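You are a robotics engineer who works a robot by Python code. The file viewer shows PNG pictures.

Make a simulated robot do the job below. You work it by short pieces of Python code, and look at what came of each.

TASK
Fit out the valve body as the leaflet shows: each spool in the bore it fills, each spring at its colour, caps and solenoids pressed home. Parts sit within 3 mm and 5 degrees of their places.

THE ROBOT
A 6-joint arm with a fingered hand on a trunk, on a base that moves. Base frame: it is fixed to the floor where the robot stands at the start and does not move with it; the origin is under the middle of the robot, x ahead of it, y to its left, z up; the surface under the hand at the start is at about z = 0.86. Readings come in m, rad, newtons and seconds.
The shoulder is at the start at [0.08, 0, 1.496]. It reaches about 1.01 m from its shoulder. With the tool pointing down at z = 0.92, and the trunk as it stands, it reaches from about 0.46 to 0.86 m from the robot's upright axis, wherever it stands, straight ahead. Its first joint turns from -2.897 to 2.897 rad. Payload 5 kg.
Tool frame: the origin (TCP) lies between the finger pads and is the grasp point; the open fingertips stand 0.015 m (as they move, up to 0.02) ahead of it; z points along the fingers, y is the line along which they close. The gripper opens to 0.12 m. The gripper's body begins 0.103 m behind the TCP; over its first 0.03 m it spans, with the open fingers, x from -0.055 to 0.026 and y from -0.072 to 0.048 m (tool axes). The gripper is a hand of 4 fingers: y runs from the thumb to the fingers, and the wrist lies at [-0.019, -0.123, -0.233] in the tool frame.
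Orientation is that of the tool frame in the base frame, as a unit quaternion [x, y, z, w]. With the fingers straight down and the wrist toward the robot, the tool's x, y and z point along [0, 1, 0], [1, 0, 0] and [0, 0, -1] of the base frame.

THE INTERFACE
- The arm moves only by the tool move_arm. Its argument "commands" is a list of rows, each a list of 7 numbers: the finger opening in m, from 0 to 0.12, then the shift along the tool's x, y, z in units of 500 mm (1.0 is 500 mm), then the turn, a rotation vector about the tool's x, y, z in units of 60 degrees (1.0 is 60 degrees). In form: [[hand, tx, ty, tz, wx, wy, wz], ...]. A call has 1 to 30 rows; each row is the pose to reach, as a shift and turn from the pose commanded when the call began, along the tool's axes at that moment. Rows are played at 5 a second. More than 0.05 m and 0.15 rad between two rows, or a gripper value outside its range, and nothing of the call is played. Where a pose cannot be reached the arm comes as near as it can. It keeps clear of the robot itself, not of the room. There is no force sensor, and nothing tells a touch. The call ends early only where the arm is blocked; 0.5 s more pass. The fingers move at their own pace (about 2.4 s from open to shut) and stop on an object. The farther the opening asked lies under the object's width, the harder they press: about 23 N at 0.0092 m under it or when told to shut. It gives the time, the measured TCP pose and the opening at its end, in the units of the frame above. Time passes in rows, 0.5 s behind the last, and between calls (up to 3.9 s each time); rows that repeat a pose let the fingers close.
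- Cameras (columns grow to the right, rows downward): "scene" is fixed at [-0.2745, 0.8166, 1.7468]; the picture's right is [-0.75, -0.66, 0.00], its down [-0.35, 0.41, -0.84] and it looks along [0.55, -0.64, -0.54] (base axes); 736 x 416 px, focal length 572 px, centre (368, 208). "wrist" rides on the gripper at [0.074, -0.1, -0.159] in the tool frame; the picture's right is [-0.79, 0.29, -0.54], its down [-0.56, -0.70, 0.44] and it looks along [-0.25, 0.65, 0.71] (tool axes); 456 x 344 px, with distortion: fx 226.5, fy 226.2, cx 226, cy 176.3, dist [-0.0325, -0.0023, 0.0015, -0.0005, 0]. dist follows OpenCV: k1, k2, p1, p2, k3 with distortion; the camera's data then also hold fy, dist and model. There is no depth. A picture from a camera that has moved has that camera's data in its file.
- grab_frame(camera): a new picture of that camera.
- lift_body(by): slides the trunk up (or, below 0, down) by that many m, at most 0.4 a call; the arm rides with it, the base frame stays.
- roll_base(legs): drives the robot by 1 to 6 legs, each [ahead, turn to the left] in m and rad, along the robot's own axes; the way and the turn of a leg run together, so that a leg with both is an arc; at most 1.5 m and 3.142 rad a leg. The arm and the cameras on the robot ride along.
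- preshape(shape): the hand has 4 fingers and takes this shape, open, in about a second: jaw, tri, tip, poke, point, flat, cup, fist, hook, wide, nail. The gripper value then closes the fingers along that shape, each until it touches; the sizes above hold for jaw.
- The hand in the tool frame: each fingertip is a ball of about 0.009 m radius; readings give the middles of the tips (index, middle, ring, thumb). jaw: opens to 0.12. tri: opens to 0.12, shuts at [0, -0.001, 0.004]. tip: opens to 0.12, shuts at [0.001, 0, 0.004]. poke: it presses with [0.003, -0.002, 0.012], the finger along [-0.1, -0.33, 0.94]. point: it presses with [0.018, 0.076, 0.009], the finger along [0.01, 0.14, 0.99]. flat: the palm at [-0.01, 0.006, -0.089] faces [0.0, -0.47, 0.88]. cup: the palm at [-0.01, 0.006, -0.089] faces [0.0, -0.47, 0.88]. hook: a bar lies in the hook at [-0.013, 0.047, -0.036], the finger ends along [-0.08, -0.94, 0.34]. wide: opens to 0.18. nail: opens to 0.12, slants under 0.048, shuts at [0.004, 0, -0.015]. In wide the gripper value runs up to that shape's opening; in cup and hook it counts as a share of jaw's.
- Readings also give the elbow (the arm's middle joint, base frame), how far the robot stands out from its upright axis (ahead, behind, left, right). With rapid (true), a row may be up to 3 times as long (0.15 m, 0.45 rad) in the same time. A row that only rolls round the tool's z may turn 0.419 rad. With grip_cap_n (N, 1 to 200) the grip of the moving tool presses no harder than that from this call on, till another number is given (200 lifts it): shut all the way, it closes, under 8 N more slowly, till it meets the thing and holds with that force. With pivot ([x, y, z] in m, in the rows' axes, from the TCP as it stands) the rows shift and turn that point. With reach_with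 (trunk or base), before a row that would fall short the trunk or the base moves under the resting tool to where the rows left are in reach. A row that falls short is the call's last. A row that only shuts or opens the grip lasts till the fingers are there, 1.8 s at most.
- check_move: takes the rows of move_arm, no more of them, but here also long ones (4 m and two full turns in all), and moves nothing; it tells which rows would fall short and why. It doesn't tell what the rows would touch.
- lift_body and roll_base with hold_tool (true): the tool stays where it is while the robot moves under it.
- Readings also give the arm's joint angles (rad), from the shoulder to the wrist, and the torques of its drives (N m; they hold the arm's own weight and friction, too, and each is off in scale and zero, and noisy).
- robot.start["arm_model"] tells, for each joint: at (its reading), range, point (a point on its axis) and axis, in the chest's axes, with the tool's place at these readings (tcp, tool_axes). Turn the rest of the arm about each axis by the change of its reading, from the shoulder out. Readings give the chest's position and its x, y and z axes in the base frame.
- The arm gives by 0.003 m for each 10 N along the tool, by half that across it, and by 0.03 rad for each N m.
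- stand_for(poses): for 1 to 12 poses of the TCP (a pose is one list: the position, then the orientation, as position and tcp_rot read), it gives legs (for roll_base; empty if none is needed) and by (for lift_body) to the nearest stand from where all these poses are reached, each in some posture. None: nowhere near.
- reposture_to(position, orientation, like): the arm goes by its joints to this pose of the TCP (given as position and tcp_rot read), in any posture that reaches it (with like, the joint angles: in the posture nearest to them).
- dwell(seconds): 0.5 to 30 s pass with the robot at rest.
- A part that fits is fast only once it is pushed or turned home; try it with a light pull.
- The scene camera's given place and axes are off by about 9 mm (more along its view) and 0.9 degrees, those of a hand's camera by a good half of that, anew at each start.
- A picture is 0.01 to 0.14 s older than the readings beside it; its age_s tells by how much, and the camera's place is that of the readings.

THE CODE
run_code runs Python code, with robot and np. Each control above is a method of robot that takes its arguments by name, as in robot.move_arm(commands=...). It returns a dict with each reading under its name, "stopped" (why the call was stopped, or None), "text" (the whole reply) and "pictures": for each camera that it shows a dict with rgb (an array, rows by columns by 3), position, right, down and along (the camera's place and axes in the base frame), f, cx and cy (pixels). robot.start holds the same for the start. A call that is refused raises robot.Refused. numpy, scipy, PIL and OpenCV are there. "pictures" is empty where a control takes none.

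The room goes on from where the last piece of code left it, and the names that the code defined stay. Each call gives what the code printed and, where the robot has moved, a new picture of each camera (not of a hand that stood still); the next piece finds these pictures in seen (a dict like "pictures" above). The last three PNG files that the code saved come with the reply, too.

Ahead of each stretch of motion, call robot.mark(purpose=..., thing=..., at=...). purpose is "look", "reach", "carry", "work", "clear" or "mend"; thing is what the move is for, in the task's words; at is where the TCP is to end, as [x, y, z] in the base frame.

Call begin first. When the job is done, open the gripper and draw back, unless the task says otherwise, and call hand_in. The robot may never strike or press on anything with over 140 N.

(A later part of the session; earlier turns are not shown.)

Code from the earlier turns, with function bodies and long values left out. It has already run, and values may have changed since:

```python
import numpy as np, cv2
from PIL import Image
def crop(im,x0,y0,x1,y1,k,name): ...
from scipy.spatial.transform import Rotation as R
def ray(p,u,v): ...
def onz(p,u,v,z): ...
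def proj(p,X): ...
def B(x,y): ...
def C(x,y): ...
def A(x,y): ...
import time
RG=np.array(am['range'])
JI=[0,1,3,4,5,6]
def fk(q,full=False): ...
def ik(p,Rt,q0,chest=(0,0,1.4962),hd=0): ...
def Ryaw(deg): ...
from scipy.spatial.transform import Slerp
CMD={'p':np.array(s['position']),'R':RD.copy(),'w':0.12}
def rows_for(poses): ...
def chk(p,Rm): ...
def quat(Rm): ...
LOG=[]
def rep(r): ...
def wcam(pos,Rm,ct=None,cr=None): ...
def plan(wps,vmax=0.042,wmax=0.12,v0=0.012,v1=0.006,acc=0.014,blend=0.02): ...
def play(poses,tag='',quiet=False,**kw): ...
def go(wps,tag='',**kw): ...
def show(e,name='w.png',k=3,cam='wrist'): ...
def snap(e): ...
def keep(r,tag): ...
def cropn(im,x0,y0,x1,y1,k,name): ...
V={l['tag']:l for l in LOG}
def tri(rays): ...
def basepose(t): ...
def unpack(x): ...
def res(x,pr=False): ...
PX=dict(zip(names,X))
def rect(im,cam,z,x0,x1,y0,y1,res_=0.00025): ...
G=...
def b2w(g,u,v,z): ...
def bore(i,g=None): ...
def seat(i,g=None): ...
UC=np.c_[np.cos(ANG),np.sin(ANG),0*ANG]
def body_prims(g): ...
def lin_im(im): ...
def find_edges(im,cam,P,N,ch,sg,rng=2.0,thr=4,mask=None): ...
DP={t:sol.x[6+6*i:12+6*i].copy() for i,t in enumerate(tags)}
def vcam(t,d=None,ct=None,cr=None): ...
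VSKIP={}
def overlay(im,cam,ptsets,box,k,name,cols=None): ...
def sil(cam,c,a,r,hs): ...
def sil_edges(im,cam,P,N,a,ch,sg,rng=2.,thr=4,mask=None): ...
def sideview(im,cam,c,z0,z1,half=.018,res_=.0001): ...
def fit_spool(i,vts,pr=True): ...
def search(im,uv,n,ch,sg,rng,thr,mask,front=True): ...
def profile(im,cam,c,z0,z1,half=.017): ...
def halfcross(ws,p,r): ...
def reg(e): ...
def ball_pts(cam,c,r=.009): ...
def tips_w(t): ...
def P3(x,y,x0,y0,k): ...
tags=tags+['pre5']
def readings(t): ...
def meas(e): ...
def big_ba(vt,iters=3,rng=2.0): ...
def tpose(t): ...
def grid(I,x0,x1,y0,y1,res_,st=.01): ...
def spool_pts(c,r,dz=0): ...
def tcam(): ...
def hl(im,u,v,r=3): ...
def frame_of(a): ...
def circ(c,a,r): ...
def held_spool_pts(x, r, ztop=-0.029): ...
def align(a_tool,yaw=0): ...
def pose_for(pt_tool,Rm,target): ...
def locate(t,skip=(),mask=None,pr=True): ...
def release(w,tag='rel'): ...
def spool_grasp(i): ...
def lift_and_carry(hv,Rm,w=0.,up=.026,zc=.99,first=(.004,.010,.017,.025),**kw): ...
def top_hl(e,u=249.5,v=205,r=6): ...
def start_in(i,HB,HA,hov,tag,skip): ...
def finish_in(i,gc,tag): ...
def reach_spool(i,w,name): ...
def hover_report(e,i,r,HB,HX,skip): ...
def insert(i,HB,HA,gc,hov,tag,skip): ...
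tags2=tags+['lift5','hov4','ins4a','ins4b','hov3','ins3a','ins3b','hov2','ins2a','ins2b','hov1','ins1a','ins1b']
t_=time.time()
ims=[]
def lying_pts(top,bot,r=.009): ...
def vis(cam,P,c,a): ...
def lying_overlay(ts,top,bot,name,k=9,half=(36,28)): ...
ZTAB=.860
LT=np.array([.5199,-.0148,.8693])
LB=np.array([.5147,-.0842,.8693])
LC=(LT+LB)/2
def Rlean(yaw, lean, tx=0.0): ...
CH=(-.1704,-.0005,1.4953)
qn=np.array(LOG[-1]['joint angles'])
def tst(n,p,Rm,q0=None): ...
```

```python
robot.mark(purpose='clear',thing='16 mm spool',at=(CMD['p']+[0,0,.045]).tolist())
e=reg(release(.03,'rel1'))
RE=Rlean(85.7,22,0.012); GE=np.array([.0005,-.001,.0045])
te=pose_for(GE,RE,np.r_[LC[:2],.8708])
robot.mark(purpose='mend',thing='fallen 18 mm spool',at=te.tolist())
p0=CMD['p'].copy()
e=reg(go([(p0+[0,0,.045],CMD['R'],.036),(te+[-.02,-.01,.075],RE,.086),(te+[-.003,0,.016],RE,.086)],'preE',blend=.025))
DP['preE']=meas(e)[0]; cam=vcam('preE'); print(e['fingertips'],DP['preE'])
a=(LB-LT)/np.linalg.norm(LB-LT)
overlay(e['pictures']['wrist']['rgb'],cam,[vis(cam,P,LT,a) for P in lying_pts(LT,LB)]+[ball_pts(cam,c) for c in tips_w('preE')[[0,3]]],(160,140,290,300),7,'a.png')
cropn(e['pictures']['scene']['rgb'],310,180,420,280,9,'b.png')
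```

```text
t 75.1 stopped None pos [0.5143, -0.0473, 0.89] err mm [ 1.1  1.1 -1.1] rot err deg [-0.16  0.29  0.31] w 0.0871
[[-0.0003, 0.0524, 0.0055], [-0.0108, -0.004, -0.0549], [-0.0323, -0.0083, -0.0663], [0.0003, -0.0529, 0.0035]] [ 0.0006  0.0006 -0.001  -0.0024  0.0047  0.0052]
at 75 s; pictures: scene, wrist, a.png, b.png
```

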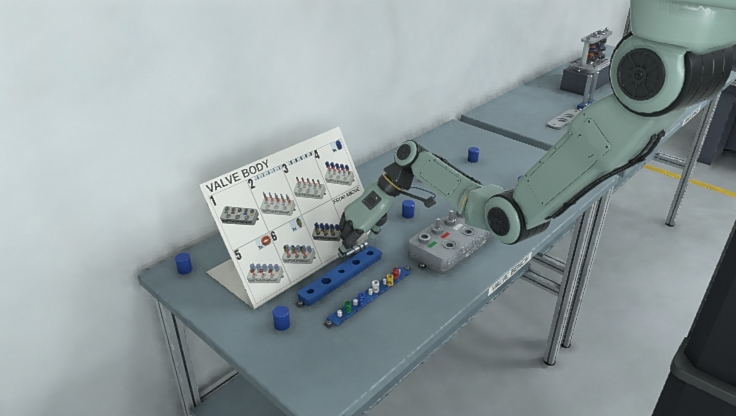

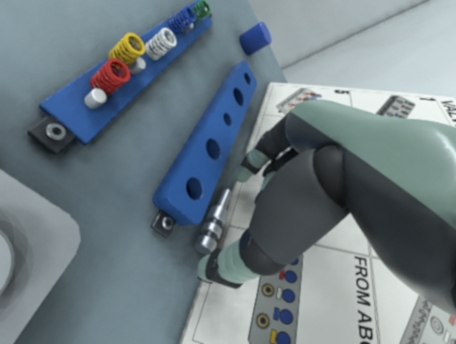

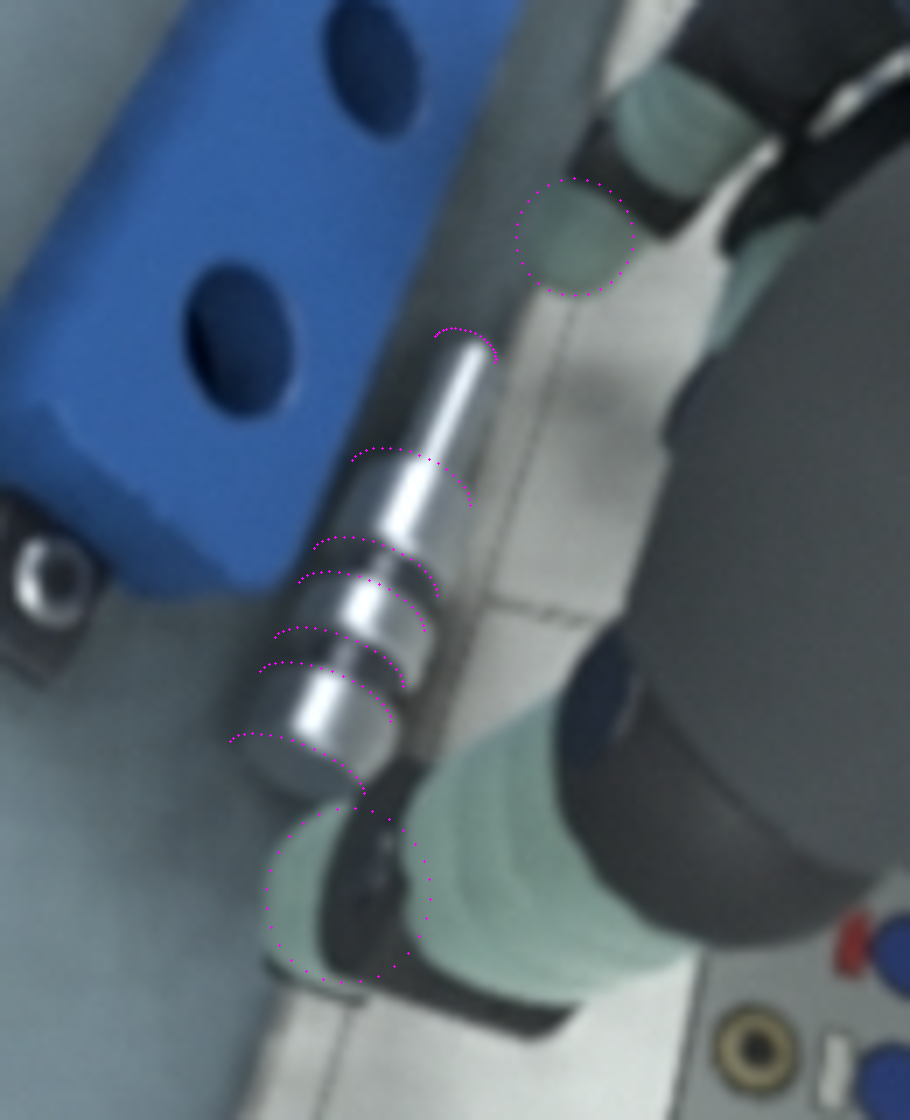

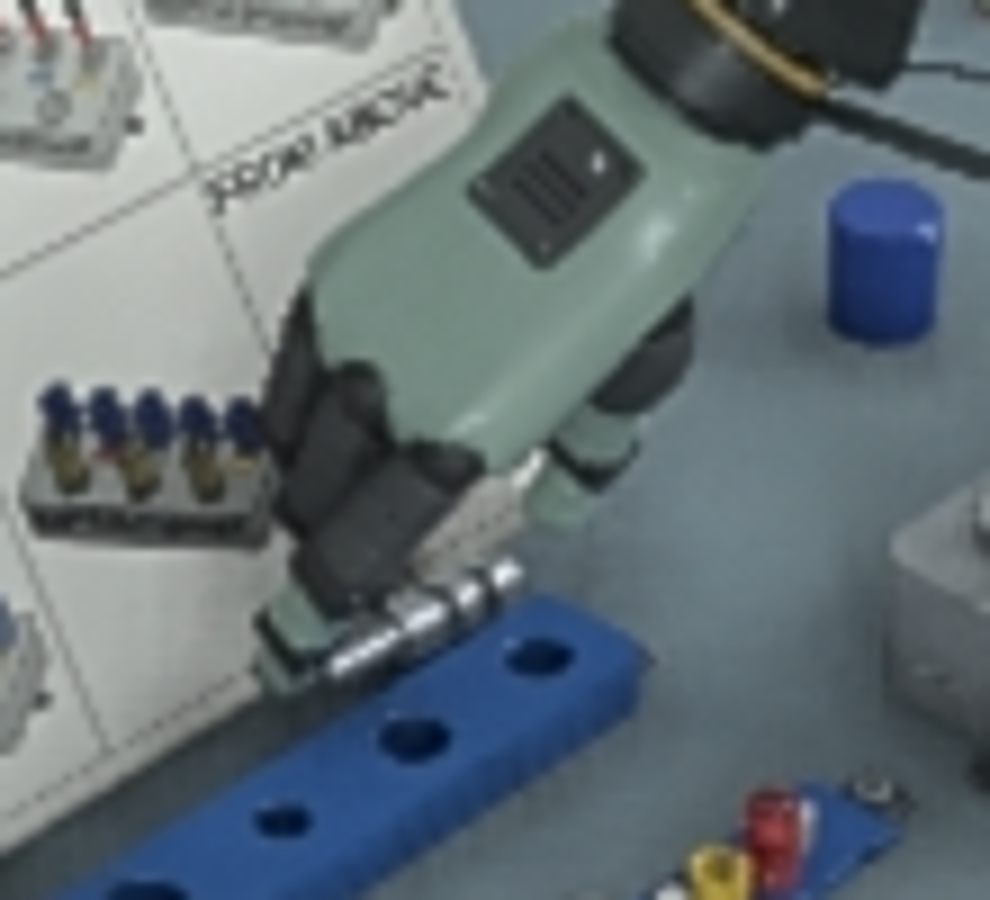

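```python
t2=te+[-.0006,-.001,.0003]
e=reg(play([(t2+[-.002,0,.010],RE,.084),(t2+[-.001,0,.004],RE,.082),(t2,RE,.08),(t2,RE,.076),(t2,RE,0.)],'gripE',grip_cap_n=8))
DP['gripE']=meas(e)[0]; cam=vcam('gripE'); print(e['fingertips'],DP['gripE'],tips_w('gripE')[[0,3]])
overlay(e['pictures']['wrist']['rgb'],cam,[vis(cam,P,LT,a) for P in lying_pts(LT,LB)]+[ball_pts(cam,c) for c in tips_w('gripE')[[0,3]]],(170,150,290,290),7,'a.png')
cropn(e['pictures']['scene']['rgb'],320,200,410,280,9,'b.png')
```

```text
t 77.6 stopped None pos [0.516, -0.0487, 0.8753] err mm [ 0.4  0.7 -0.1] rot err deg [-0.03  0.28  0.22] w 0.0643
[[-0.0004, 0.0415, 0.0048], [-0.0114, -0.0039, -0.0616], [-0.0337, -0.0079, -0.0711], [-0.0003, -0.0431, 0.0024]] [-0.      0.0008  0.0002  0.0001  0.0048  0.0046] [[ 0.5208 -0.0074  0.8708]
 [ 0.5135 -0.0917  0.874 ]]
at 78 s; pictures: scene, wrist, a.png, b.png
```

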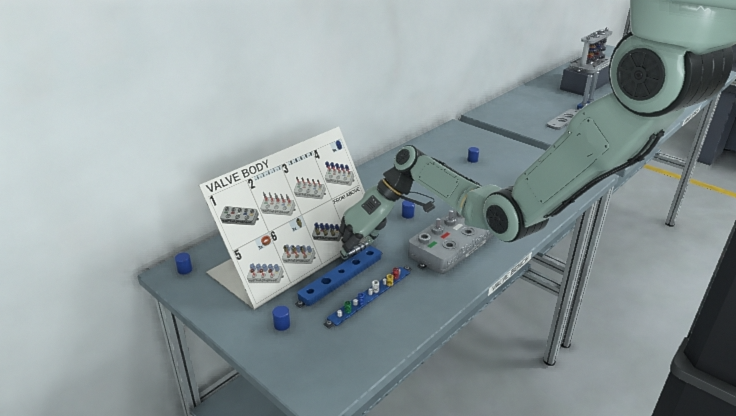

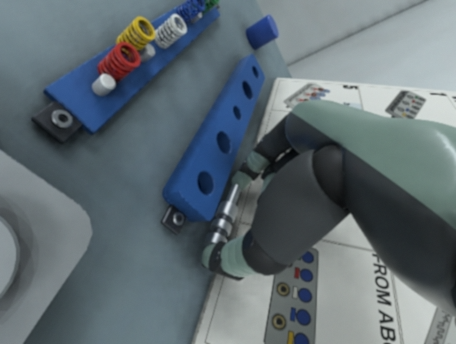

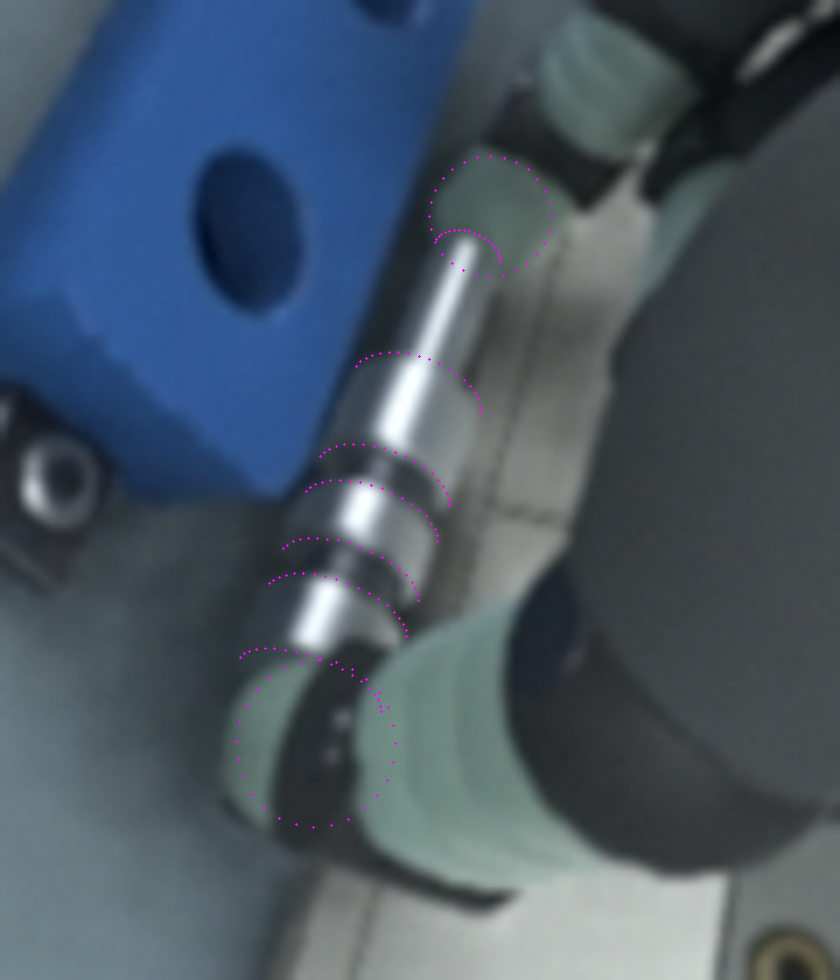

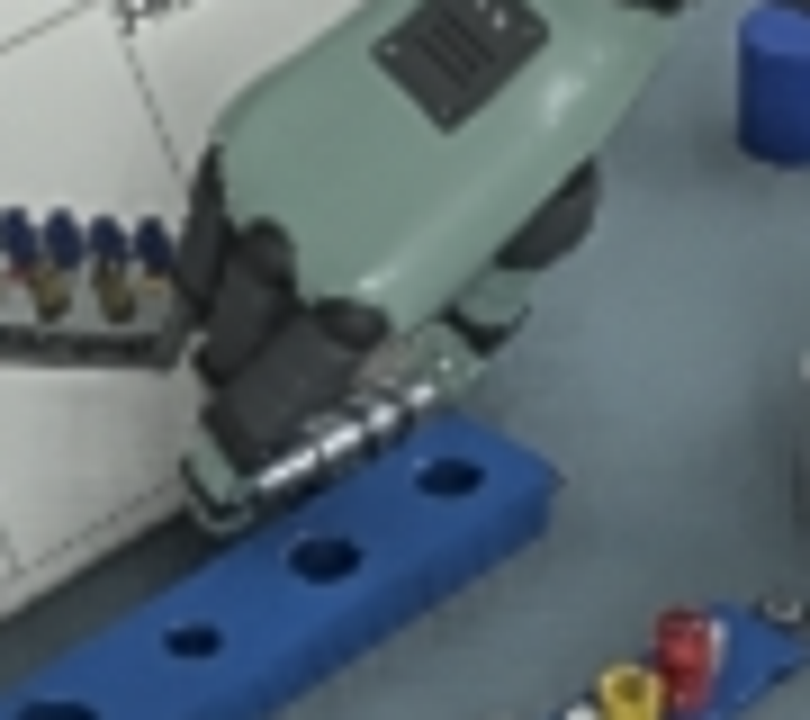

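```python
sh=np.array([.468-LC[0],-.205-LC[1],0]); t3=t2+sh
robot.mark(purpose='mend',thing='fallen 18 mm spool',at=t3.tolist())
p0=CMD['p'].copy()
poses=[(p0+[-.001,0,.004],RE,0.),(p0+[-.003,0,.011],RE,0.)]
CMD['p']=poses[-1][0].copy()
poses+=plan([(p0+[-.006,-.008,.034],RE,0.),(t3+[.003,.012,.03],RE,0.),(t3+[0,0,.0005],RE,0.)],v0=.009,acc=.007,v1=.003,vmax=.03,blend=.014)
CMD['p']=p0
e=reg(play(poses,'setE'))
DP['setE']=meas(e)[0]; cam=vcam('setE'); print(e['fingertips'],DP['setE'],tips_w('setE')[[0,3]])
overlay(e['pictures']['wrist']['rgb'],cam,[vis(cam,P,LT+sh,a) for P in lying_pts(LT+sh,LB+sh)]+[ball_pts(cam,c) for c in tips_w('setE')[[0,3]]],(170,150,290,290),7,'a.png');
```

```text
t 80.5 stopped None pos [0.4677, -0.2036, 0.8756] err mm [ 1.4  1.3 -0.3] rot err deg [-0.03  0.28  0.22] w 0.0638
[[-0.0004, 0.0415, 0.0048], [-0.0108, -0.002, -0.0691], [-0.0331, -0.0052, -0.0785], [-0.0003, -0.0431, 0.0024]] [ 0.0014  0.0003 -0.0006 -0.0002  0.0043  0.0045] [[ 0.4729 -0.1634  0.8706]
 [ 0.4656 -0.2477  0.8737]]
at 80 s; pictures: scene, wrist, a.png
```

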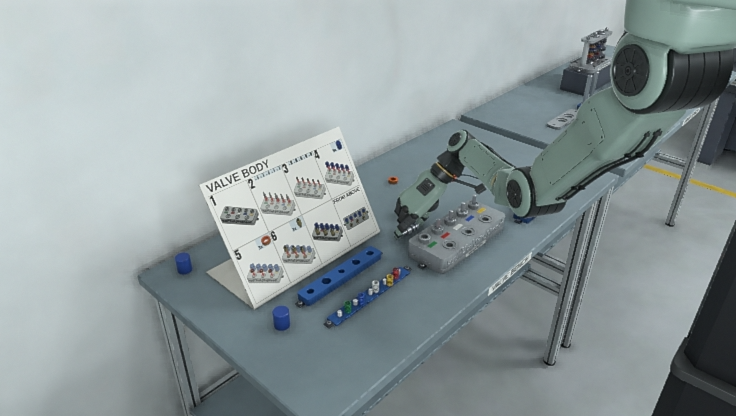

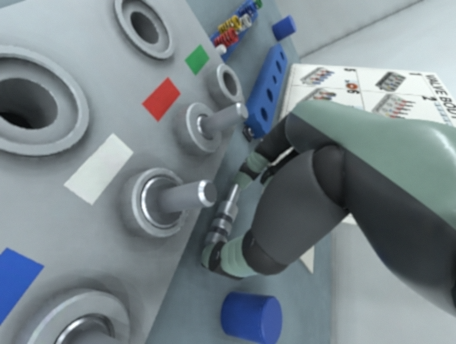

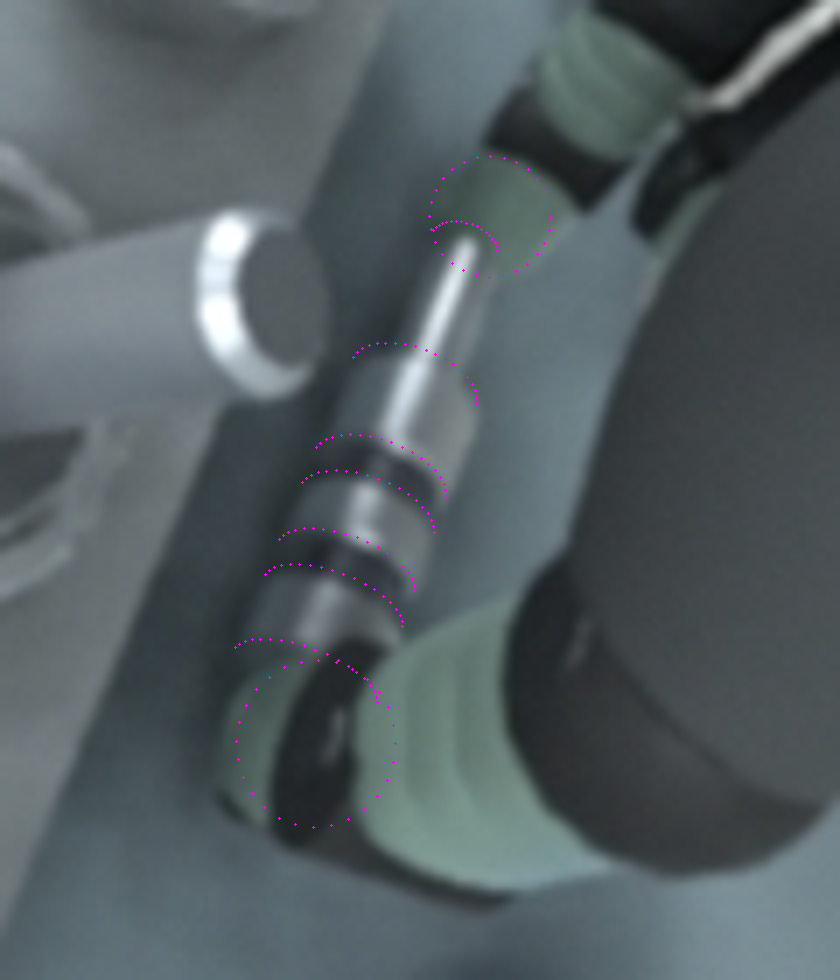

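```python
e=reg(release(.084,'relE'))
DP['relE']=meas(e)[0]; cam=vcam('relE')
LT2=LT+sh+[.0012,-.0008,0]; LB2=LB+sh+[.0012,-.0008,0]
overlay(e['pictures']['wrist']['rgb'],cam,[vis(cam,P,LT2,a) for P in lying_pts(LT2,LB2)],(170,160,280,280),8,'a.png')
# coarse hand model (tool frame): spheres
HS=[((.074,-.112,-.16),.03),((.04,-.115,-.2),.025),((0,-.06,-.07),.022),((0,-.05,-.11),.03),((-.015,.0,-.12),.04),((.005,.04,-.06),.016),((-.035,.03,-.045),.012),((-.012,.03,-.045),.012),((-.033,-.006,-.066),.01),((-.019,-.123,-.233),.05),((-.015,-.06,-.17),.045)]
def box_d(P,c,h,th=0.):
    q=(P-np.array(c))@R.from_euler('z',th).as_matrix(); d=np.abs(q)-np.array(h); return np.linalg.norm(np.clip(d,0,None),axis=-1)+np.minimum(d.max(-1),0)
def leaf_d(P):
    o=np.array([.5275,-.1565,.864]); u=np.array([.0375,1,0]); u/=np.linalg.norm(u); v=np.array([.149,-.006,.26]); v/=np.linalg.norm(v); n=np.cross(u,v)
    q=np.stack([(P-o)@u-.21,(P-o)@v-.15,(P-o)@n-.002],-1); d=np.abs(q)-[.21,.15,.003]; return np.linalg.norm(np.clip(d,0,None),axis=-1)
OBS={'table':lambda P:P[...,2]-ZTAB,'body':lambda P:box_d(P,b2w(G,-.029,0,.883),[.056,.136,.024],G['th']),'stems':lambda P:box_d(P,b2w(G,0,0,.92),[.017,.125,.026],G['th']),
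 'rack':lambda P:box_d(P,[.475,.05,.871],[.02,.127,.011],-.038),'springs':lambda P:box_d(P,[.38,.04,.877],[.02,.115,.016],-.038),'leaflet':leaf_d,'capA':lambda P:box_d(P,[.5245,-.2756,.878],[.018,.018,.018])}
def clearance(poses):
    C=np.array([[p+Rm@np.array(c) for c,_ in HS] for p,Rm,_ in poses]); rad=np.array([r for _,r in HS]); out={}
    for n,f in OBS.items():
        d=f(C)-rad; i,j=np.unravel_index(d.argmin(),d.shape); out[n]=(int(d.min()*1000),int(i),int(j))
    return out
RT=Rlean(-4.3,45,-.04); GT=np.array([.001,-.0017,.004])
gl=LT2+(LB2-LT2)*(.0335/.070)
tg_=pose_for(GT,RT,np.r_[gl[:2],.8703])
p0=CMD['p'].copy()
wps=[(p0+[0,0,.045],RE,.08),(tg_+[0,.01,.06],RT,.036),(tg_+[0,0,.022],RT,.034)]
ps_=plan(wps,blend=.02); print(len(ps_),clearance(ps_),clearance([(tg_,RT,0)]))
print(RT@[0,1,0],RT@(np.array([0.001,.0155,.0046])-[0,-.0188,.0028]))
```

```text
18 {'table': (59, 17, 5), 'body': (14, 17, 2), 'stems': (-7, 17, 2), 'rack': (74, 17, 3), 'springs': (30, 17, 0), 'leaflet': (32, 17, 5), 'capA': (69, 0, 2)} {'table': (37, 0, 5), 'body': (-6, 0, 2), 'stems': (-7, 0, 2), 'rack': (56, 0, 3), 'springs': (8, 0, 0), 'leaflet': (21, 0, 5), 'capA': (58, 0, 6)}
[ 0.9985 -0.0467  0.0283] [ 0.0343 -0.0022 -0.001 ]
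at 82 s; pictures: scene, wrist, a.png
```

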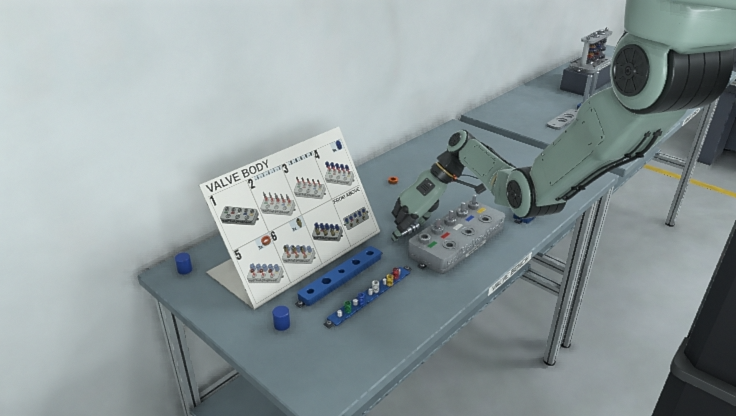

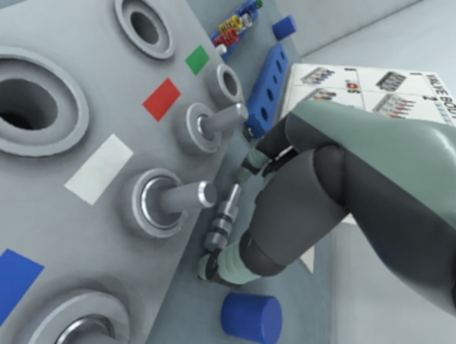

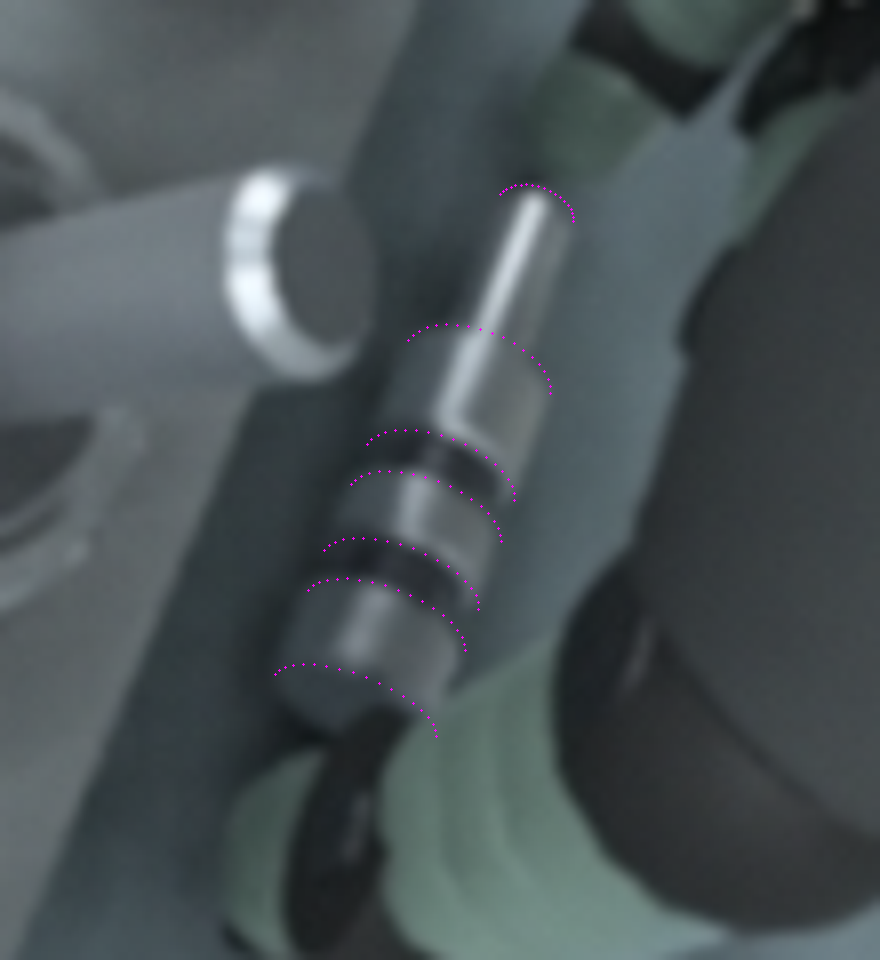

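```python
HS[2]=((0,-.05,-.068),.017); HS[3]=((0,-.043,-.11),.028)
OBS['stems']=lambda P:np.minimum(box_d(P,b2w(G,0,-.027,.92),[.007,.088,.025],G['th']),box_d(P,b2w(G,0,0,.91),[.015,.123,.008],G['th']))
RT=Rlean(-4.3,39,0.)
tg_=pose_for(GT,RT,np.r_[gl[:2],.8708])
wps=[(p0+[0,0,.045],RE,.08),(tg_+[0,.008,.06],RT,.034),(tg_+[0,0,.02],RT,.032)]
ps_=plan(wps,blend=.02); c1,c2=clearance(ps_),clearance([(tg_,RT,0)]); print(len(ps_),c1,c2)
if min(v[0] for v in list(c1.values())+list(c2.values()))>4:
    robot.mark(purpose='mend',thing='fallen 18 mm spool',at=tg_.tolist())
    e=reg(play(ps_,'preT'))
    DP['preT']=meas(e)[0]; cam=vcam('preT'); print(e['fingertips'],DP['preT'])
    overlay(e['pictures']['wrist']['rgb'],cam,[vis(cam,P,LT2,a) for P in lying_pts(LT2,LB2)]+[ball_pts(cam,c) for c in tips_w('preT')[[0,3]]],(160,160,280,280),8,'a.png')
    cropn(e['pictures']['scene']['rgb'],350,170,460,280,8,'b.png')
```

```text
18 {'table': (61, 0, 7), 'body': (26, 17, 2), 'stems': (24, 17, 2), 'rack': (85, 17, 3), 'springs': (49, 17, 0), 'leaflet': (31, 17, 5), 'capA': (65, 17, 6)} {'table': (42, 0, 5), 'body': (9, 0, 2), 'stems': (13, 0, 2), 'rack': (68, 0, 3), 'springs': (29, 0, 0), 'leaflet': (22, 0, 5), 'capA': (52, 0, 6)}
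t 86.3 stopped None pos [0.4724, -0.2014, 0.8943] err mm [ 1.3  1.3 -0.2] rot err deg [-0.03 -0.23  0.25] w 0.0347
[[0.001, 0.0249, 0.0051], [-0.0118, -0.0042, -0.0549], [-0.0332, -0.0085, -0.0651], [0.0, -0.0265, 0.0024]] [ 0.0001  0.0009 -0.0006 -0.     -0.0041  0.0036]
at 86 s; pictures: scene, wrist, a.png, b.png
```

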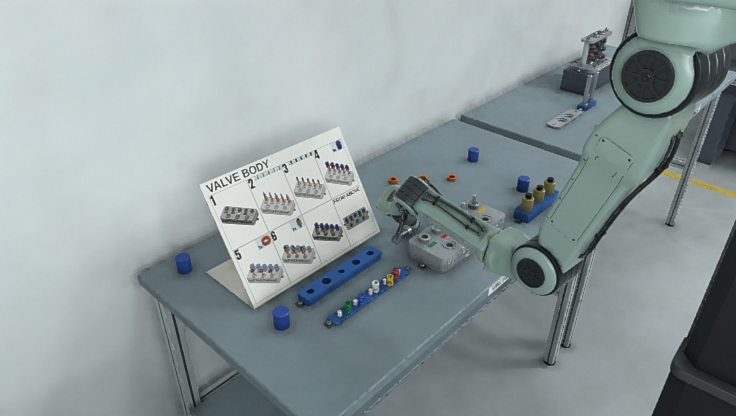

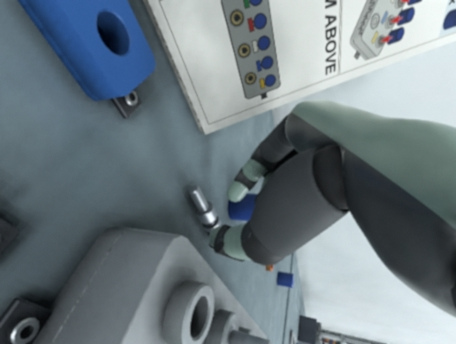

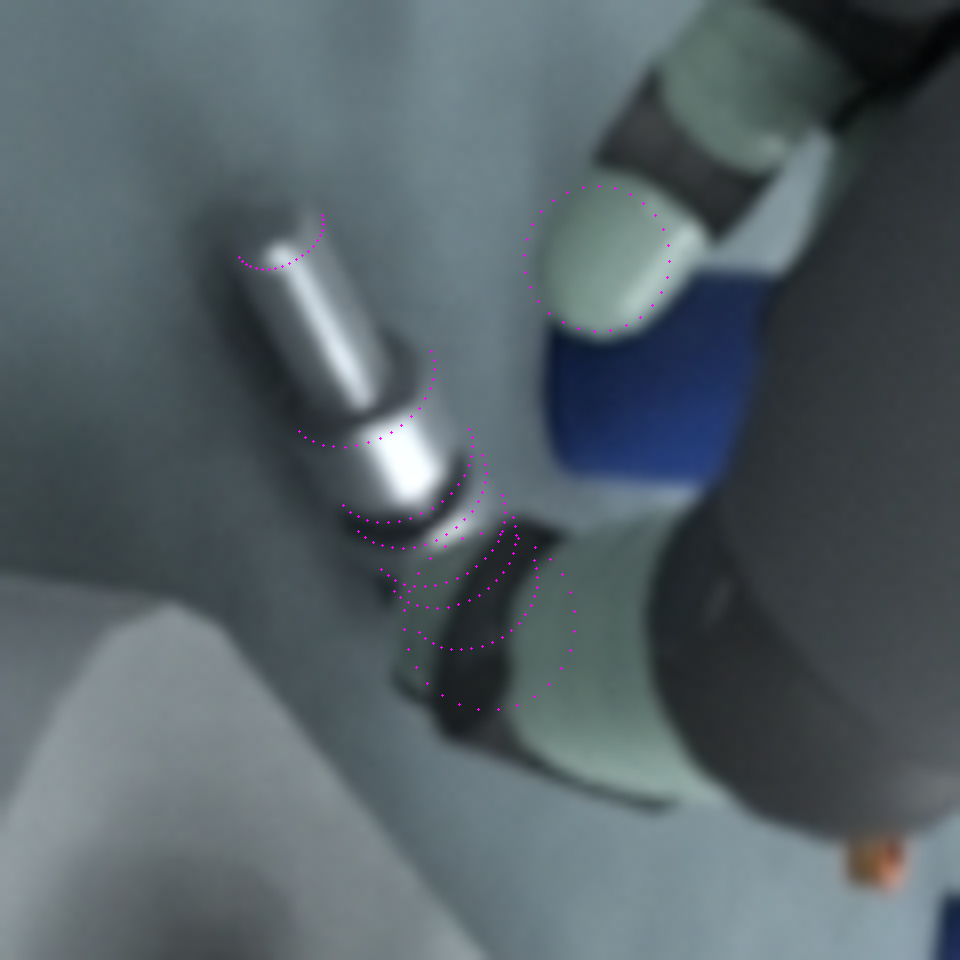

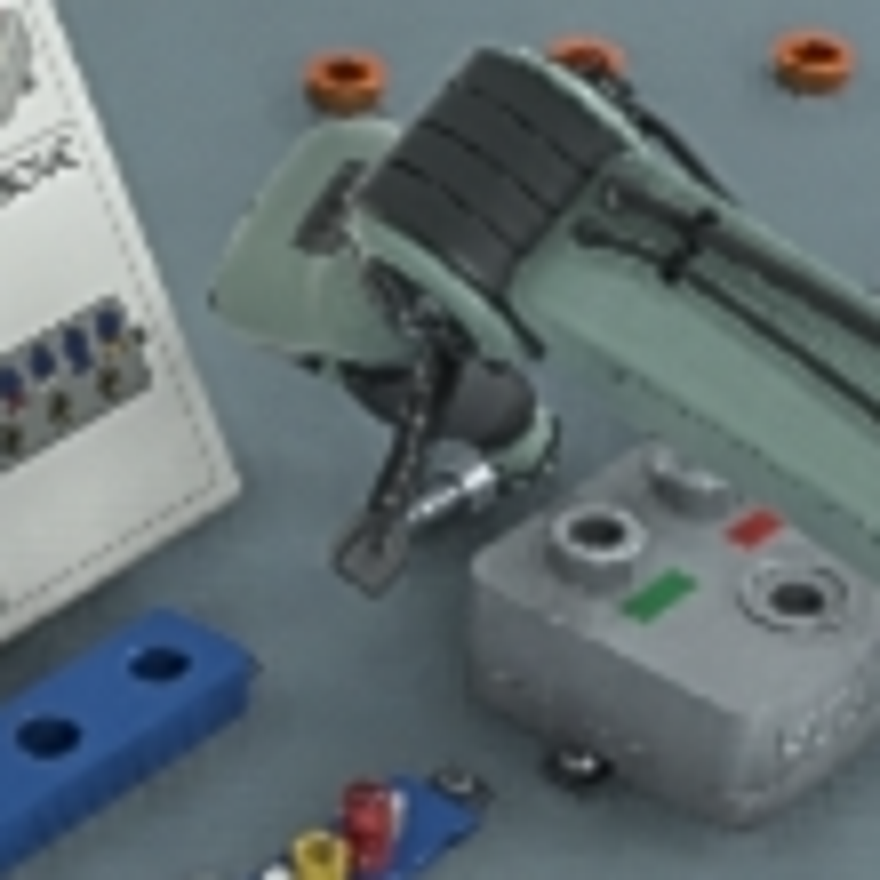

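```python
t2=tg_+[-.0003,-.0002,.0003]
e=reg(play([(t2+[0,0,.013],RT,.032),(t2+[0,0,.006],RT,.031),(t2+[0,0,.001],RT,.03),(t2,RT,.027),(t2,RT,0.)],'gripT',grip_cap_n=8))
DP['gripT']=meas(e)[0]; cam=vcam('gripT'); print(e['fingertips'],DP['gripT'],tips_w('gripT')[[0,3]],gl)
overlay(e['pictures']['wrist']['rgb'],cam,[vis(cam,P,LT2,a) for P in lying_pts(LT2,LB2)]+[ball_pts(cam,c) for c in tips_w('gripT')[[0,3]]],(185,170,265,250),13,'a.png');
```

```text
t 88.9 stopped None pos [0.4713, -0.2028, 0.8764] err mm [0.5 0.1 1.6] rot err deg [-0.03 -0.23  0.25] w 0.0118
[[0.0022, 0.0132, 0.0061], [-0.0105, -0.0044, -0.063], [-0.0332, -0.0078, -0.0709], [0.0, -0.0187, 0.0044]] [-0.0001  0.0001  0.0009 -0.0002 -0.005   0.0037] [[ 0.4837 -0.2059  0.8696]
 [ 0.4519 -0.2042  0.8722]] [ 0.4693 -0.2043  0.8693]
at 89 s; pictures: scene, wrist, a.png
```

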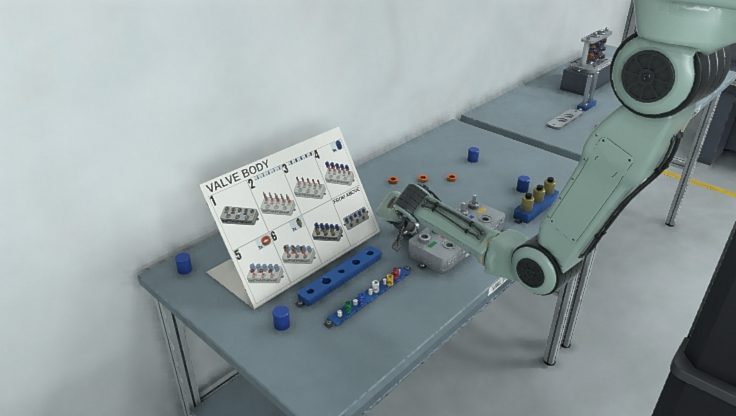

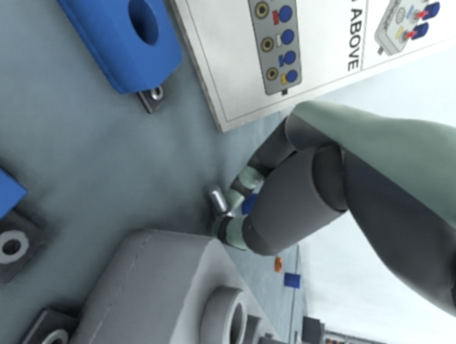

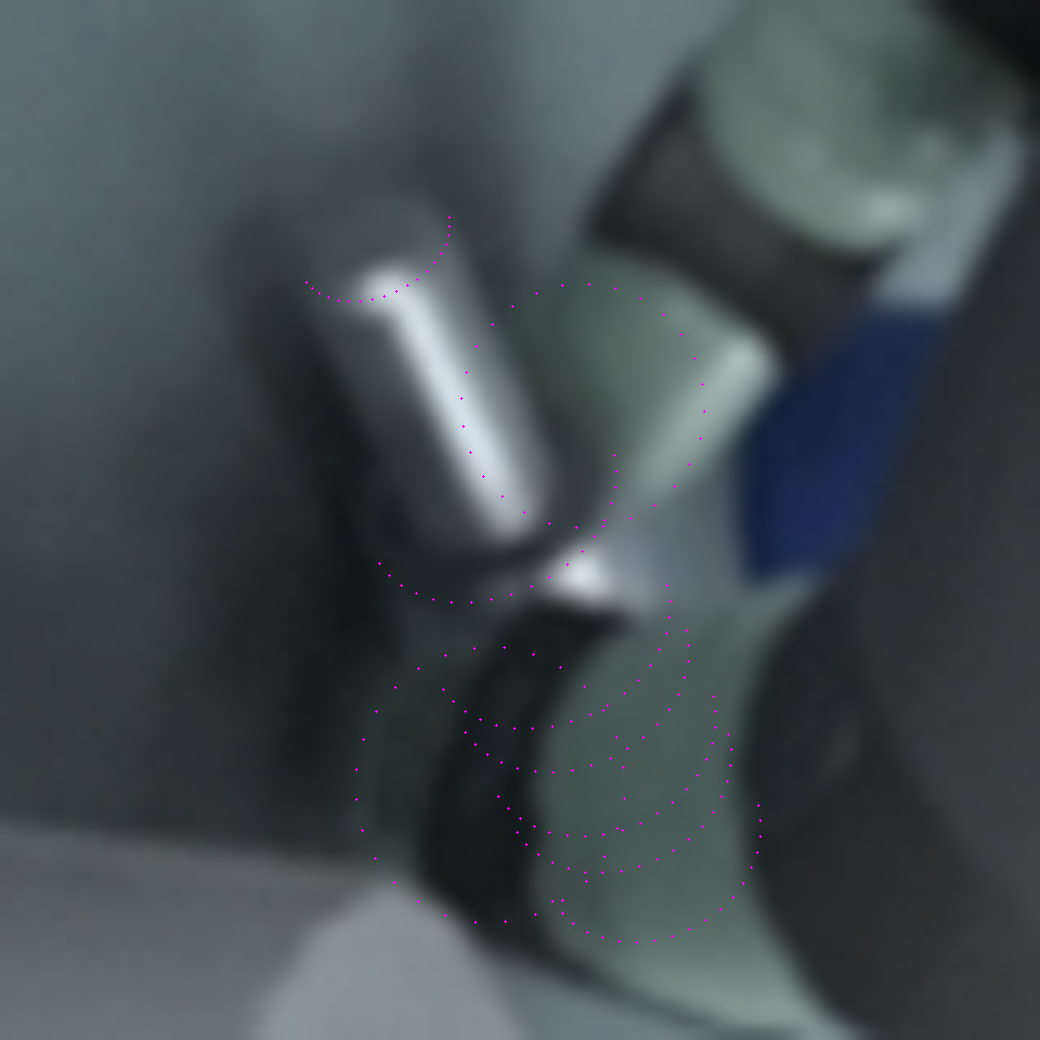

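```python
p_,R_=tpose('gripT')
HT=R_.T@(LT2-p_); HBt=R_.T@(LB2-p_); AT=(HBt-HT)/np.linalg.norm(HBt-HT); print(HT,HBt,AT)
def upright(a_tool,Rguess):
    v=Rguess@a_tool; ax=np.cross(v,[0,0,-1.]); s_=np.linalg.norm(ax); return R.from_rotvec(ax/s_*np.arctan2(s_,-v[2])).as_matrix()@Rguess
for yw in(0,-20,-35,-50):
    RU=upright(AT,Rlean(yw,-51))
    for dz in(.01,-.015,-.022):
        pp=pose_for(HBt,RU,bore(0)+[0,0,dz]); c=clearance([(pp,RU,0)]); q,er=ik(pp,RU,qn,CH)
        print(yw,dz,pp,{k:c[k] for k in('body','stems')},'margin %.2f'%np.min(np.minimum(q-RG[:,0],RG[:,1]-q)[JI]),q[JI].round(2),chk(pp,RU)[:22])
```

```text
[ 0.0287 -0.0012 -0.015 ] [-0.0254 -0.0014  0.0288] [-0.7772 -0.0035  0.6292]
0 0.01 [ 0.3821 -0.16    0.9655] {'body': (48, 0, 6), 'stems': (22, 0, 6)} margin 0.39 [ 0.79  0.29  1.33  1.05 -1.61 -0.42] every row is in reach

0 -0.015 [ 0.3821 -0.16    0.9405] {'body': (23, 0, 6), 'stems': (1, 0, 8)} margin 0.43 [ 0.79  0.3   1.25  1.05 -1.58 -0.49] every row is in reach

0 -0.022 [ 0.3821 -0.16    0.9335] {'body': (16, 0, 6), 'stems': (-5, 0, 8)} margin 0.44 [ 0.79  0.3   1.22  1.05 -1.57 -0.5 ] every row is in reach

-20 0.01 [ 0.3798 -0.1601  0.9655] {'body': (47, 0, 6), 'stems': (10, 0, 6)} margin 0.64 [ 0.8   0.09  1.61  1.   -1.36 -0.19] every row is in reach

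-20 -0.015 [ 0.3798 -0.1601  0.9405] {'body': (22, 0, 6), 'stems': (-8, 0, 6)} margin 0.68 [ 0.8   0.09  1.53  1.01 -1.32 -0.25] every row is in reach

-20 -0.022 [ 0.3798 -0.1601  0.9335] {'body': (15, 0, 6), 'stems': (-8, 0, 6)} margin 0.69 [ 0.8   0.09  1.51  1.02 -1.31 -0.27] every row is in reach

-35 0.01 [ 0.3782 -0.1596  0.9655] {'body': (47, 0, 6), 'stems': (9, 0, 6)} margin 0.79 [ 0.77 -0.06  1.77  0.89 -1.13  0.01] every row is in reach

-35 -0.015 [ 0.3782 -0.1596  0.9405] {'body': (22, 0, 6), 'stems': (-11, 0, 6)} margin 0.87 [ 0.77 -0.06  1.7   0.92 -1.09 -0.05] every row is in reach

-35 -0.022 [ 0.3782 -0.1596  0.9335] {'body': (15, 0, 6), 'stems': (-11, 0, 6)} margin 0.89 [ 0.77 -0.06  1.68  0.93 -1.08 -0.07] every row is in reach

-50 0.01 [ 0.3767 -0.1588  0.9655] {'body': (47, 0, 6), 'stems': (16, 0, 6)} margin 0.67 [ 0.67 -0.19  1.89  0.68 -0.87  0.31] every row is in reach

-50 -0.015 [ 0.3767 -0.1588  0.9405] {'body': (22, 0, 6), 'stems': (4, 0, 7)} margin 0.74 [ 0.67 -0.18  1.82  0.72 -0.82  0.25] every row is in reach

-50 -0.022 [ 0.3767 -0.1588  0.9335] {'body': (15, 0, 6), 'stems': (0, 0, 7)} margin 0.77 [ 0.67 -0.18  1.8   0.74 -0.8   0.23] every row is in reach
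at 89 s; pictures: scene, wrist
```

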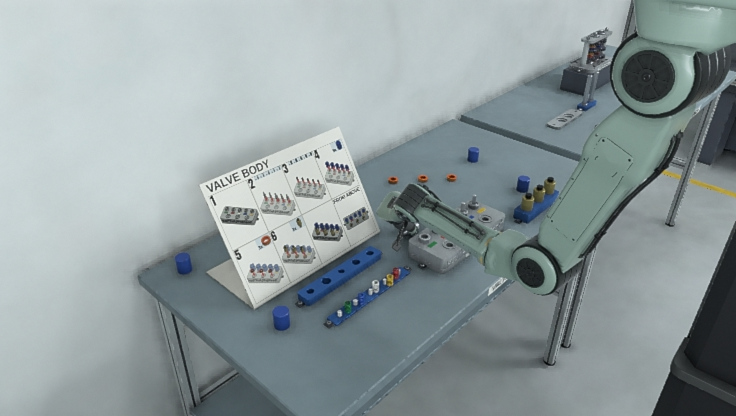

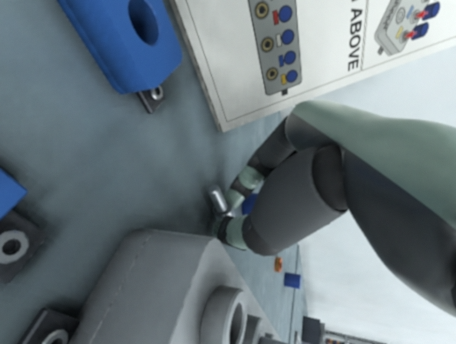

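```python
for yw in(15,22,30,-62,-72,-85):
    RU=upright(AT,Rlean(yw,-51))
    for dz in(.025,-.022):
        pp=pose_for(HBt,RU,bore(0)+[0,0,dz]); c=clearance([(pp,RU,0)]); q,er=ik(pp,RU,qn,CH)
        print(yw,dz,pp,{k:c[k] for k in('body','stems','leaflet')},'margin %.2f'%np.min(np.minimum(q-RG[:,0],RG[:,1]-q)[JI]),q[JI].round(2),chk(pp,RU).split('\n')[0][:100])
```

```text
15 0.025 [ 0.3837 -0.1595  0.9805] {'body': (65, 0, 6), 'stems': (42, 0, 8), 'leaflet': (140, 0, 6)} margin 0.22 [ 0.75  0.45  1.13  1.04 -1.78 -0.57] every row is in reach
15 -0.022 [ 0.3837 -0.1595  0.9335] {'body': (23, 0, 6), 'stems': (2, 0, 8), 'leaflet': (118, 0, 6)} margin 0.31 [ 0.75  0.48  0.94  1.01 -1.7  -0.71] every row is in reach
22 0.025 [ 0.3844 -0.1591  0.9805] {'body': (67, 0, 6), 'stems': (45, 0, 8), 'leaflet': (133, 0, 6)} margin 0.17 [ 0.73  0.54  0.99  1.01 -1.84 -0.67] every row is in reach
22 -0.022 [ 0.3844 -0.1591  0.9335] {'body': (27, 0, 6), 'stems': (11, 0, 8), 'leaflet': (111, 0, 6)} margin 0.26 [ 0.73  0.58  0.77  0.98 -1.74 -0.82] every row is in reach
30 0.025 [ 0.3851 -0.1585  0.9805] {'body': (69, 0, 6), 'stems': (49, 0, 8), 'leaflet': (126, 0, 6)} margin 0.12 [ 0.69  0.64  0.82  0.96 -1.89 -0.8 ] every row is in reach
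30 -0.022 [ 0.3851 -0.1585  0.9335] {'body': (31, 0, 6), 'stems': (14, 0, 2), 'leaflet': (104, 0, 6)} margin 0.25 [ 0.69  0.72  0.5   0.92 -1.75 -0.99] every row is in reach
-62 0.025 [ 0.3758 -0.1578  0.9805] {'body': (62, 0, 6), 'stems': (36, 0, 6), 'leaflet': (211, 0, 7)} margin 0.57 [ 0.53 -0.26  2.    0.32 -0.74  0.75] every row is in reach
-62 -0.022 [ 0.3758 -0.1578  0.9335] {'body': (15, 0, 6), 'stems': (8, 0, 7), 'leaflet': (189, 0, 7)} margin 0.71 [ 0.53 -0.26  1.86  0.38 -0.61  0.67] every row is in reach
-72 0.025 [ 0.3751 -0.1569  0.9805] {'body': (62, 0, 6), 'stems': (43, 0, 6), 'leaflet': (217, 0, 7)} margin 0.54 [ 0.39 -0.29  2.02 -0.1  -0.69  1.23] every row is in reach
-72 -0.022 [ 0.3751 -0.1569  0.9335] {'body': (15, 0, 6), 'stems': (17, 0, 7), 'leaflet': (195, 0, 7)} margin 0.68 [ 0.39 -0.29  1.88 -0.12 -0.56  1.25] every row is in reach
-85 0.025 [ 0.3745 -0.1555  0.9805] {'body': (62, 0, 6), 'stems': (52, 0, 6), 'leaflet': (223, 0, 7)} margin 0.55 [ 0.19 -0.28  2.02 -0.59 -0.84  1.8 ] every row is in reach
-85 -0.022 [ 0.3745 -0.1555  0.9335] {'body': (15, 0, 6), 'stems': (27, 0, 7), 'leaflet': (201, 0, 7)} margin 0.69 [ 0.19 -0.28  1.88 -0.67 -0.73  1.91] every row is in reach
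at 89 s; pictures: scene, wrist
```

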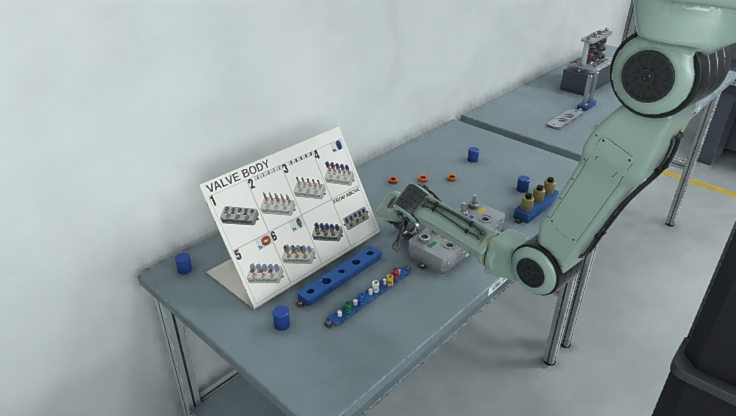

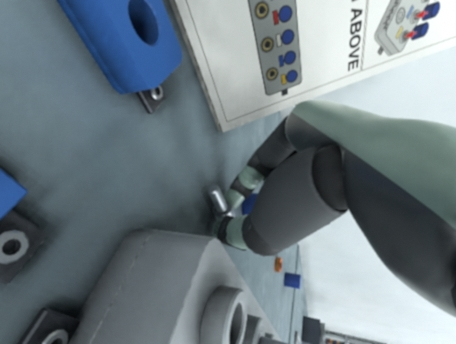

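```python
RU=upright(AT,Rlean(20,-51)); hv=pose_for(HBt,RU,bore(0)+[0,0,.007])-[.0005,.0005,0]
p0=CMD['p'].copy()
poses=[(p0+[0,0,.004],RT,0.),(p0+[0,0,.011],RT,0.),(p0+[0,0,.02],RT,0.)]
CMD['p']=poses[-1][0].copy()
Rmid=Slerp([0,1],R.from_matrix([RT,RU]))(.55).as_matrix()
poses+=plan([(np.array([.455,-.19,.975]),Rmid,0.),(hv+[.008,0,.022],RU,0.),(hv,RU,0.)],v0=.012,acc=.008,v1=.004,wmax=.11,blend=.02)
CMD['p']=p0
print(len(poses),clearance(poses))
bt_=np.array([p+Rm@HBt for p,Rm,_ in poses]); print(OBS['body'](bt_).round(3))
robot.mark(purpose='carry',thing='18 mm spool to the green bore',at=(hv-[0,0,.029]).tolist())
e=reg(play(poses,'hov5')); print(e['fingertips'])
p_,R_=locate('hov5',skip=('in0','out0','in1','in2','in3','in4','out1','out2','out3','out4'))
print('bottom - bore',(p_+R_@HBt-bore(0))*1000)
def spool_rings(top,a,r=.009): return [circ(top+a*h,a,rr) for h,rr in[(0,.005),(.026,r),(.0465,r),(.060,r),(.069,r)]]
bt=[(x-p_)@R_ for x in (bore(0)+UC*G['r0'],bore(0)+UC*G['rb'])]
c0=tcam()
overlay(e['pictures']['wrist']['rgb'],c0,spool_rings(HT,AT)+bt,(195,175,265,255),13,'a.png',cols=[(255,0,255)]*5+[(255,255,0)]*2)
cropn(e['pictures']['scene']['rgb'],395,190,455,250,15,'b.png')
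```

```text
23 {'table': (46, 0, 5), 'body': (12, 0, 2), 'stems': (14, 0, 2), 'rack': (72, 0, 3), 'springs': (33, 0, 0), 'leaflet': (24, 0, 5), 'capA': (54, 0, 6)}
[0.062 0.062 0.062 0.062 0.061 0.06  0.059 0.058 0.056 0.056 0.056 0.058 0.059 0.052 0.045 0.04  0.037 0.037 0.038 0.039 0.032 0.021 0.018]
t 93.9 stopped None pos [0.3847, -0.1584, 0.9627] err mm [1.  1.3 0.2] rot err deg [-0.07 -0.07  0.01] w 0.0
[[0.0025, 0.0054, 0.0049], [-0.0115, -0.0034, -0.0693], [-0.0333, -0.0053, -0.0781], [-0.0004, -0.0074, 0.003]]
located hov5 dp [0.37 0.15 0.19] rot [-0.07 -0.06  0.02] vs reading [ 0.29 -0.72  0.69] [ 0.02  0.01 -0.07] 113 0.22
bottom - bore [-0.0885 -0.3922  7.1833]
at 94 s; pictures: scene, wrist, a.png, b.png
```

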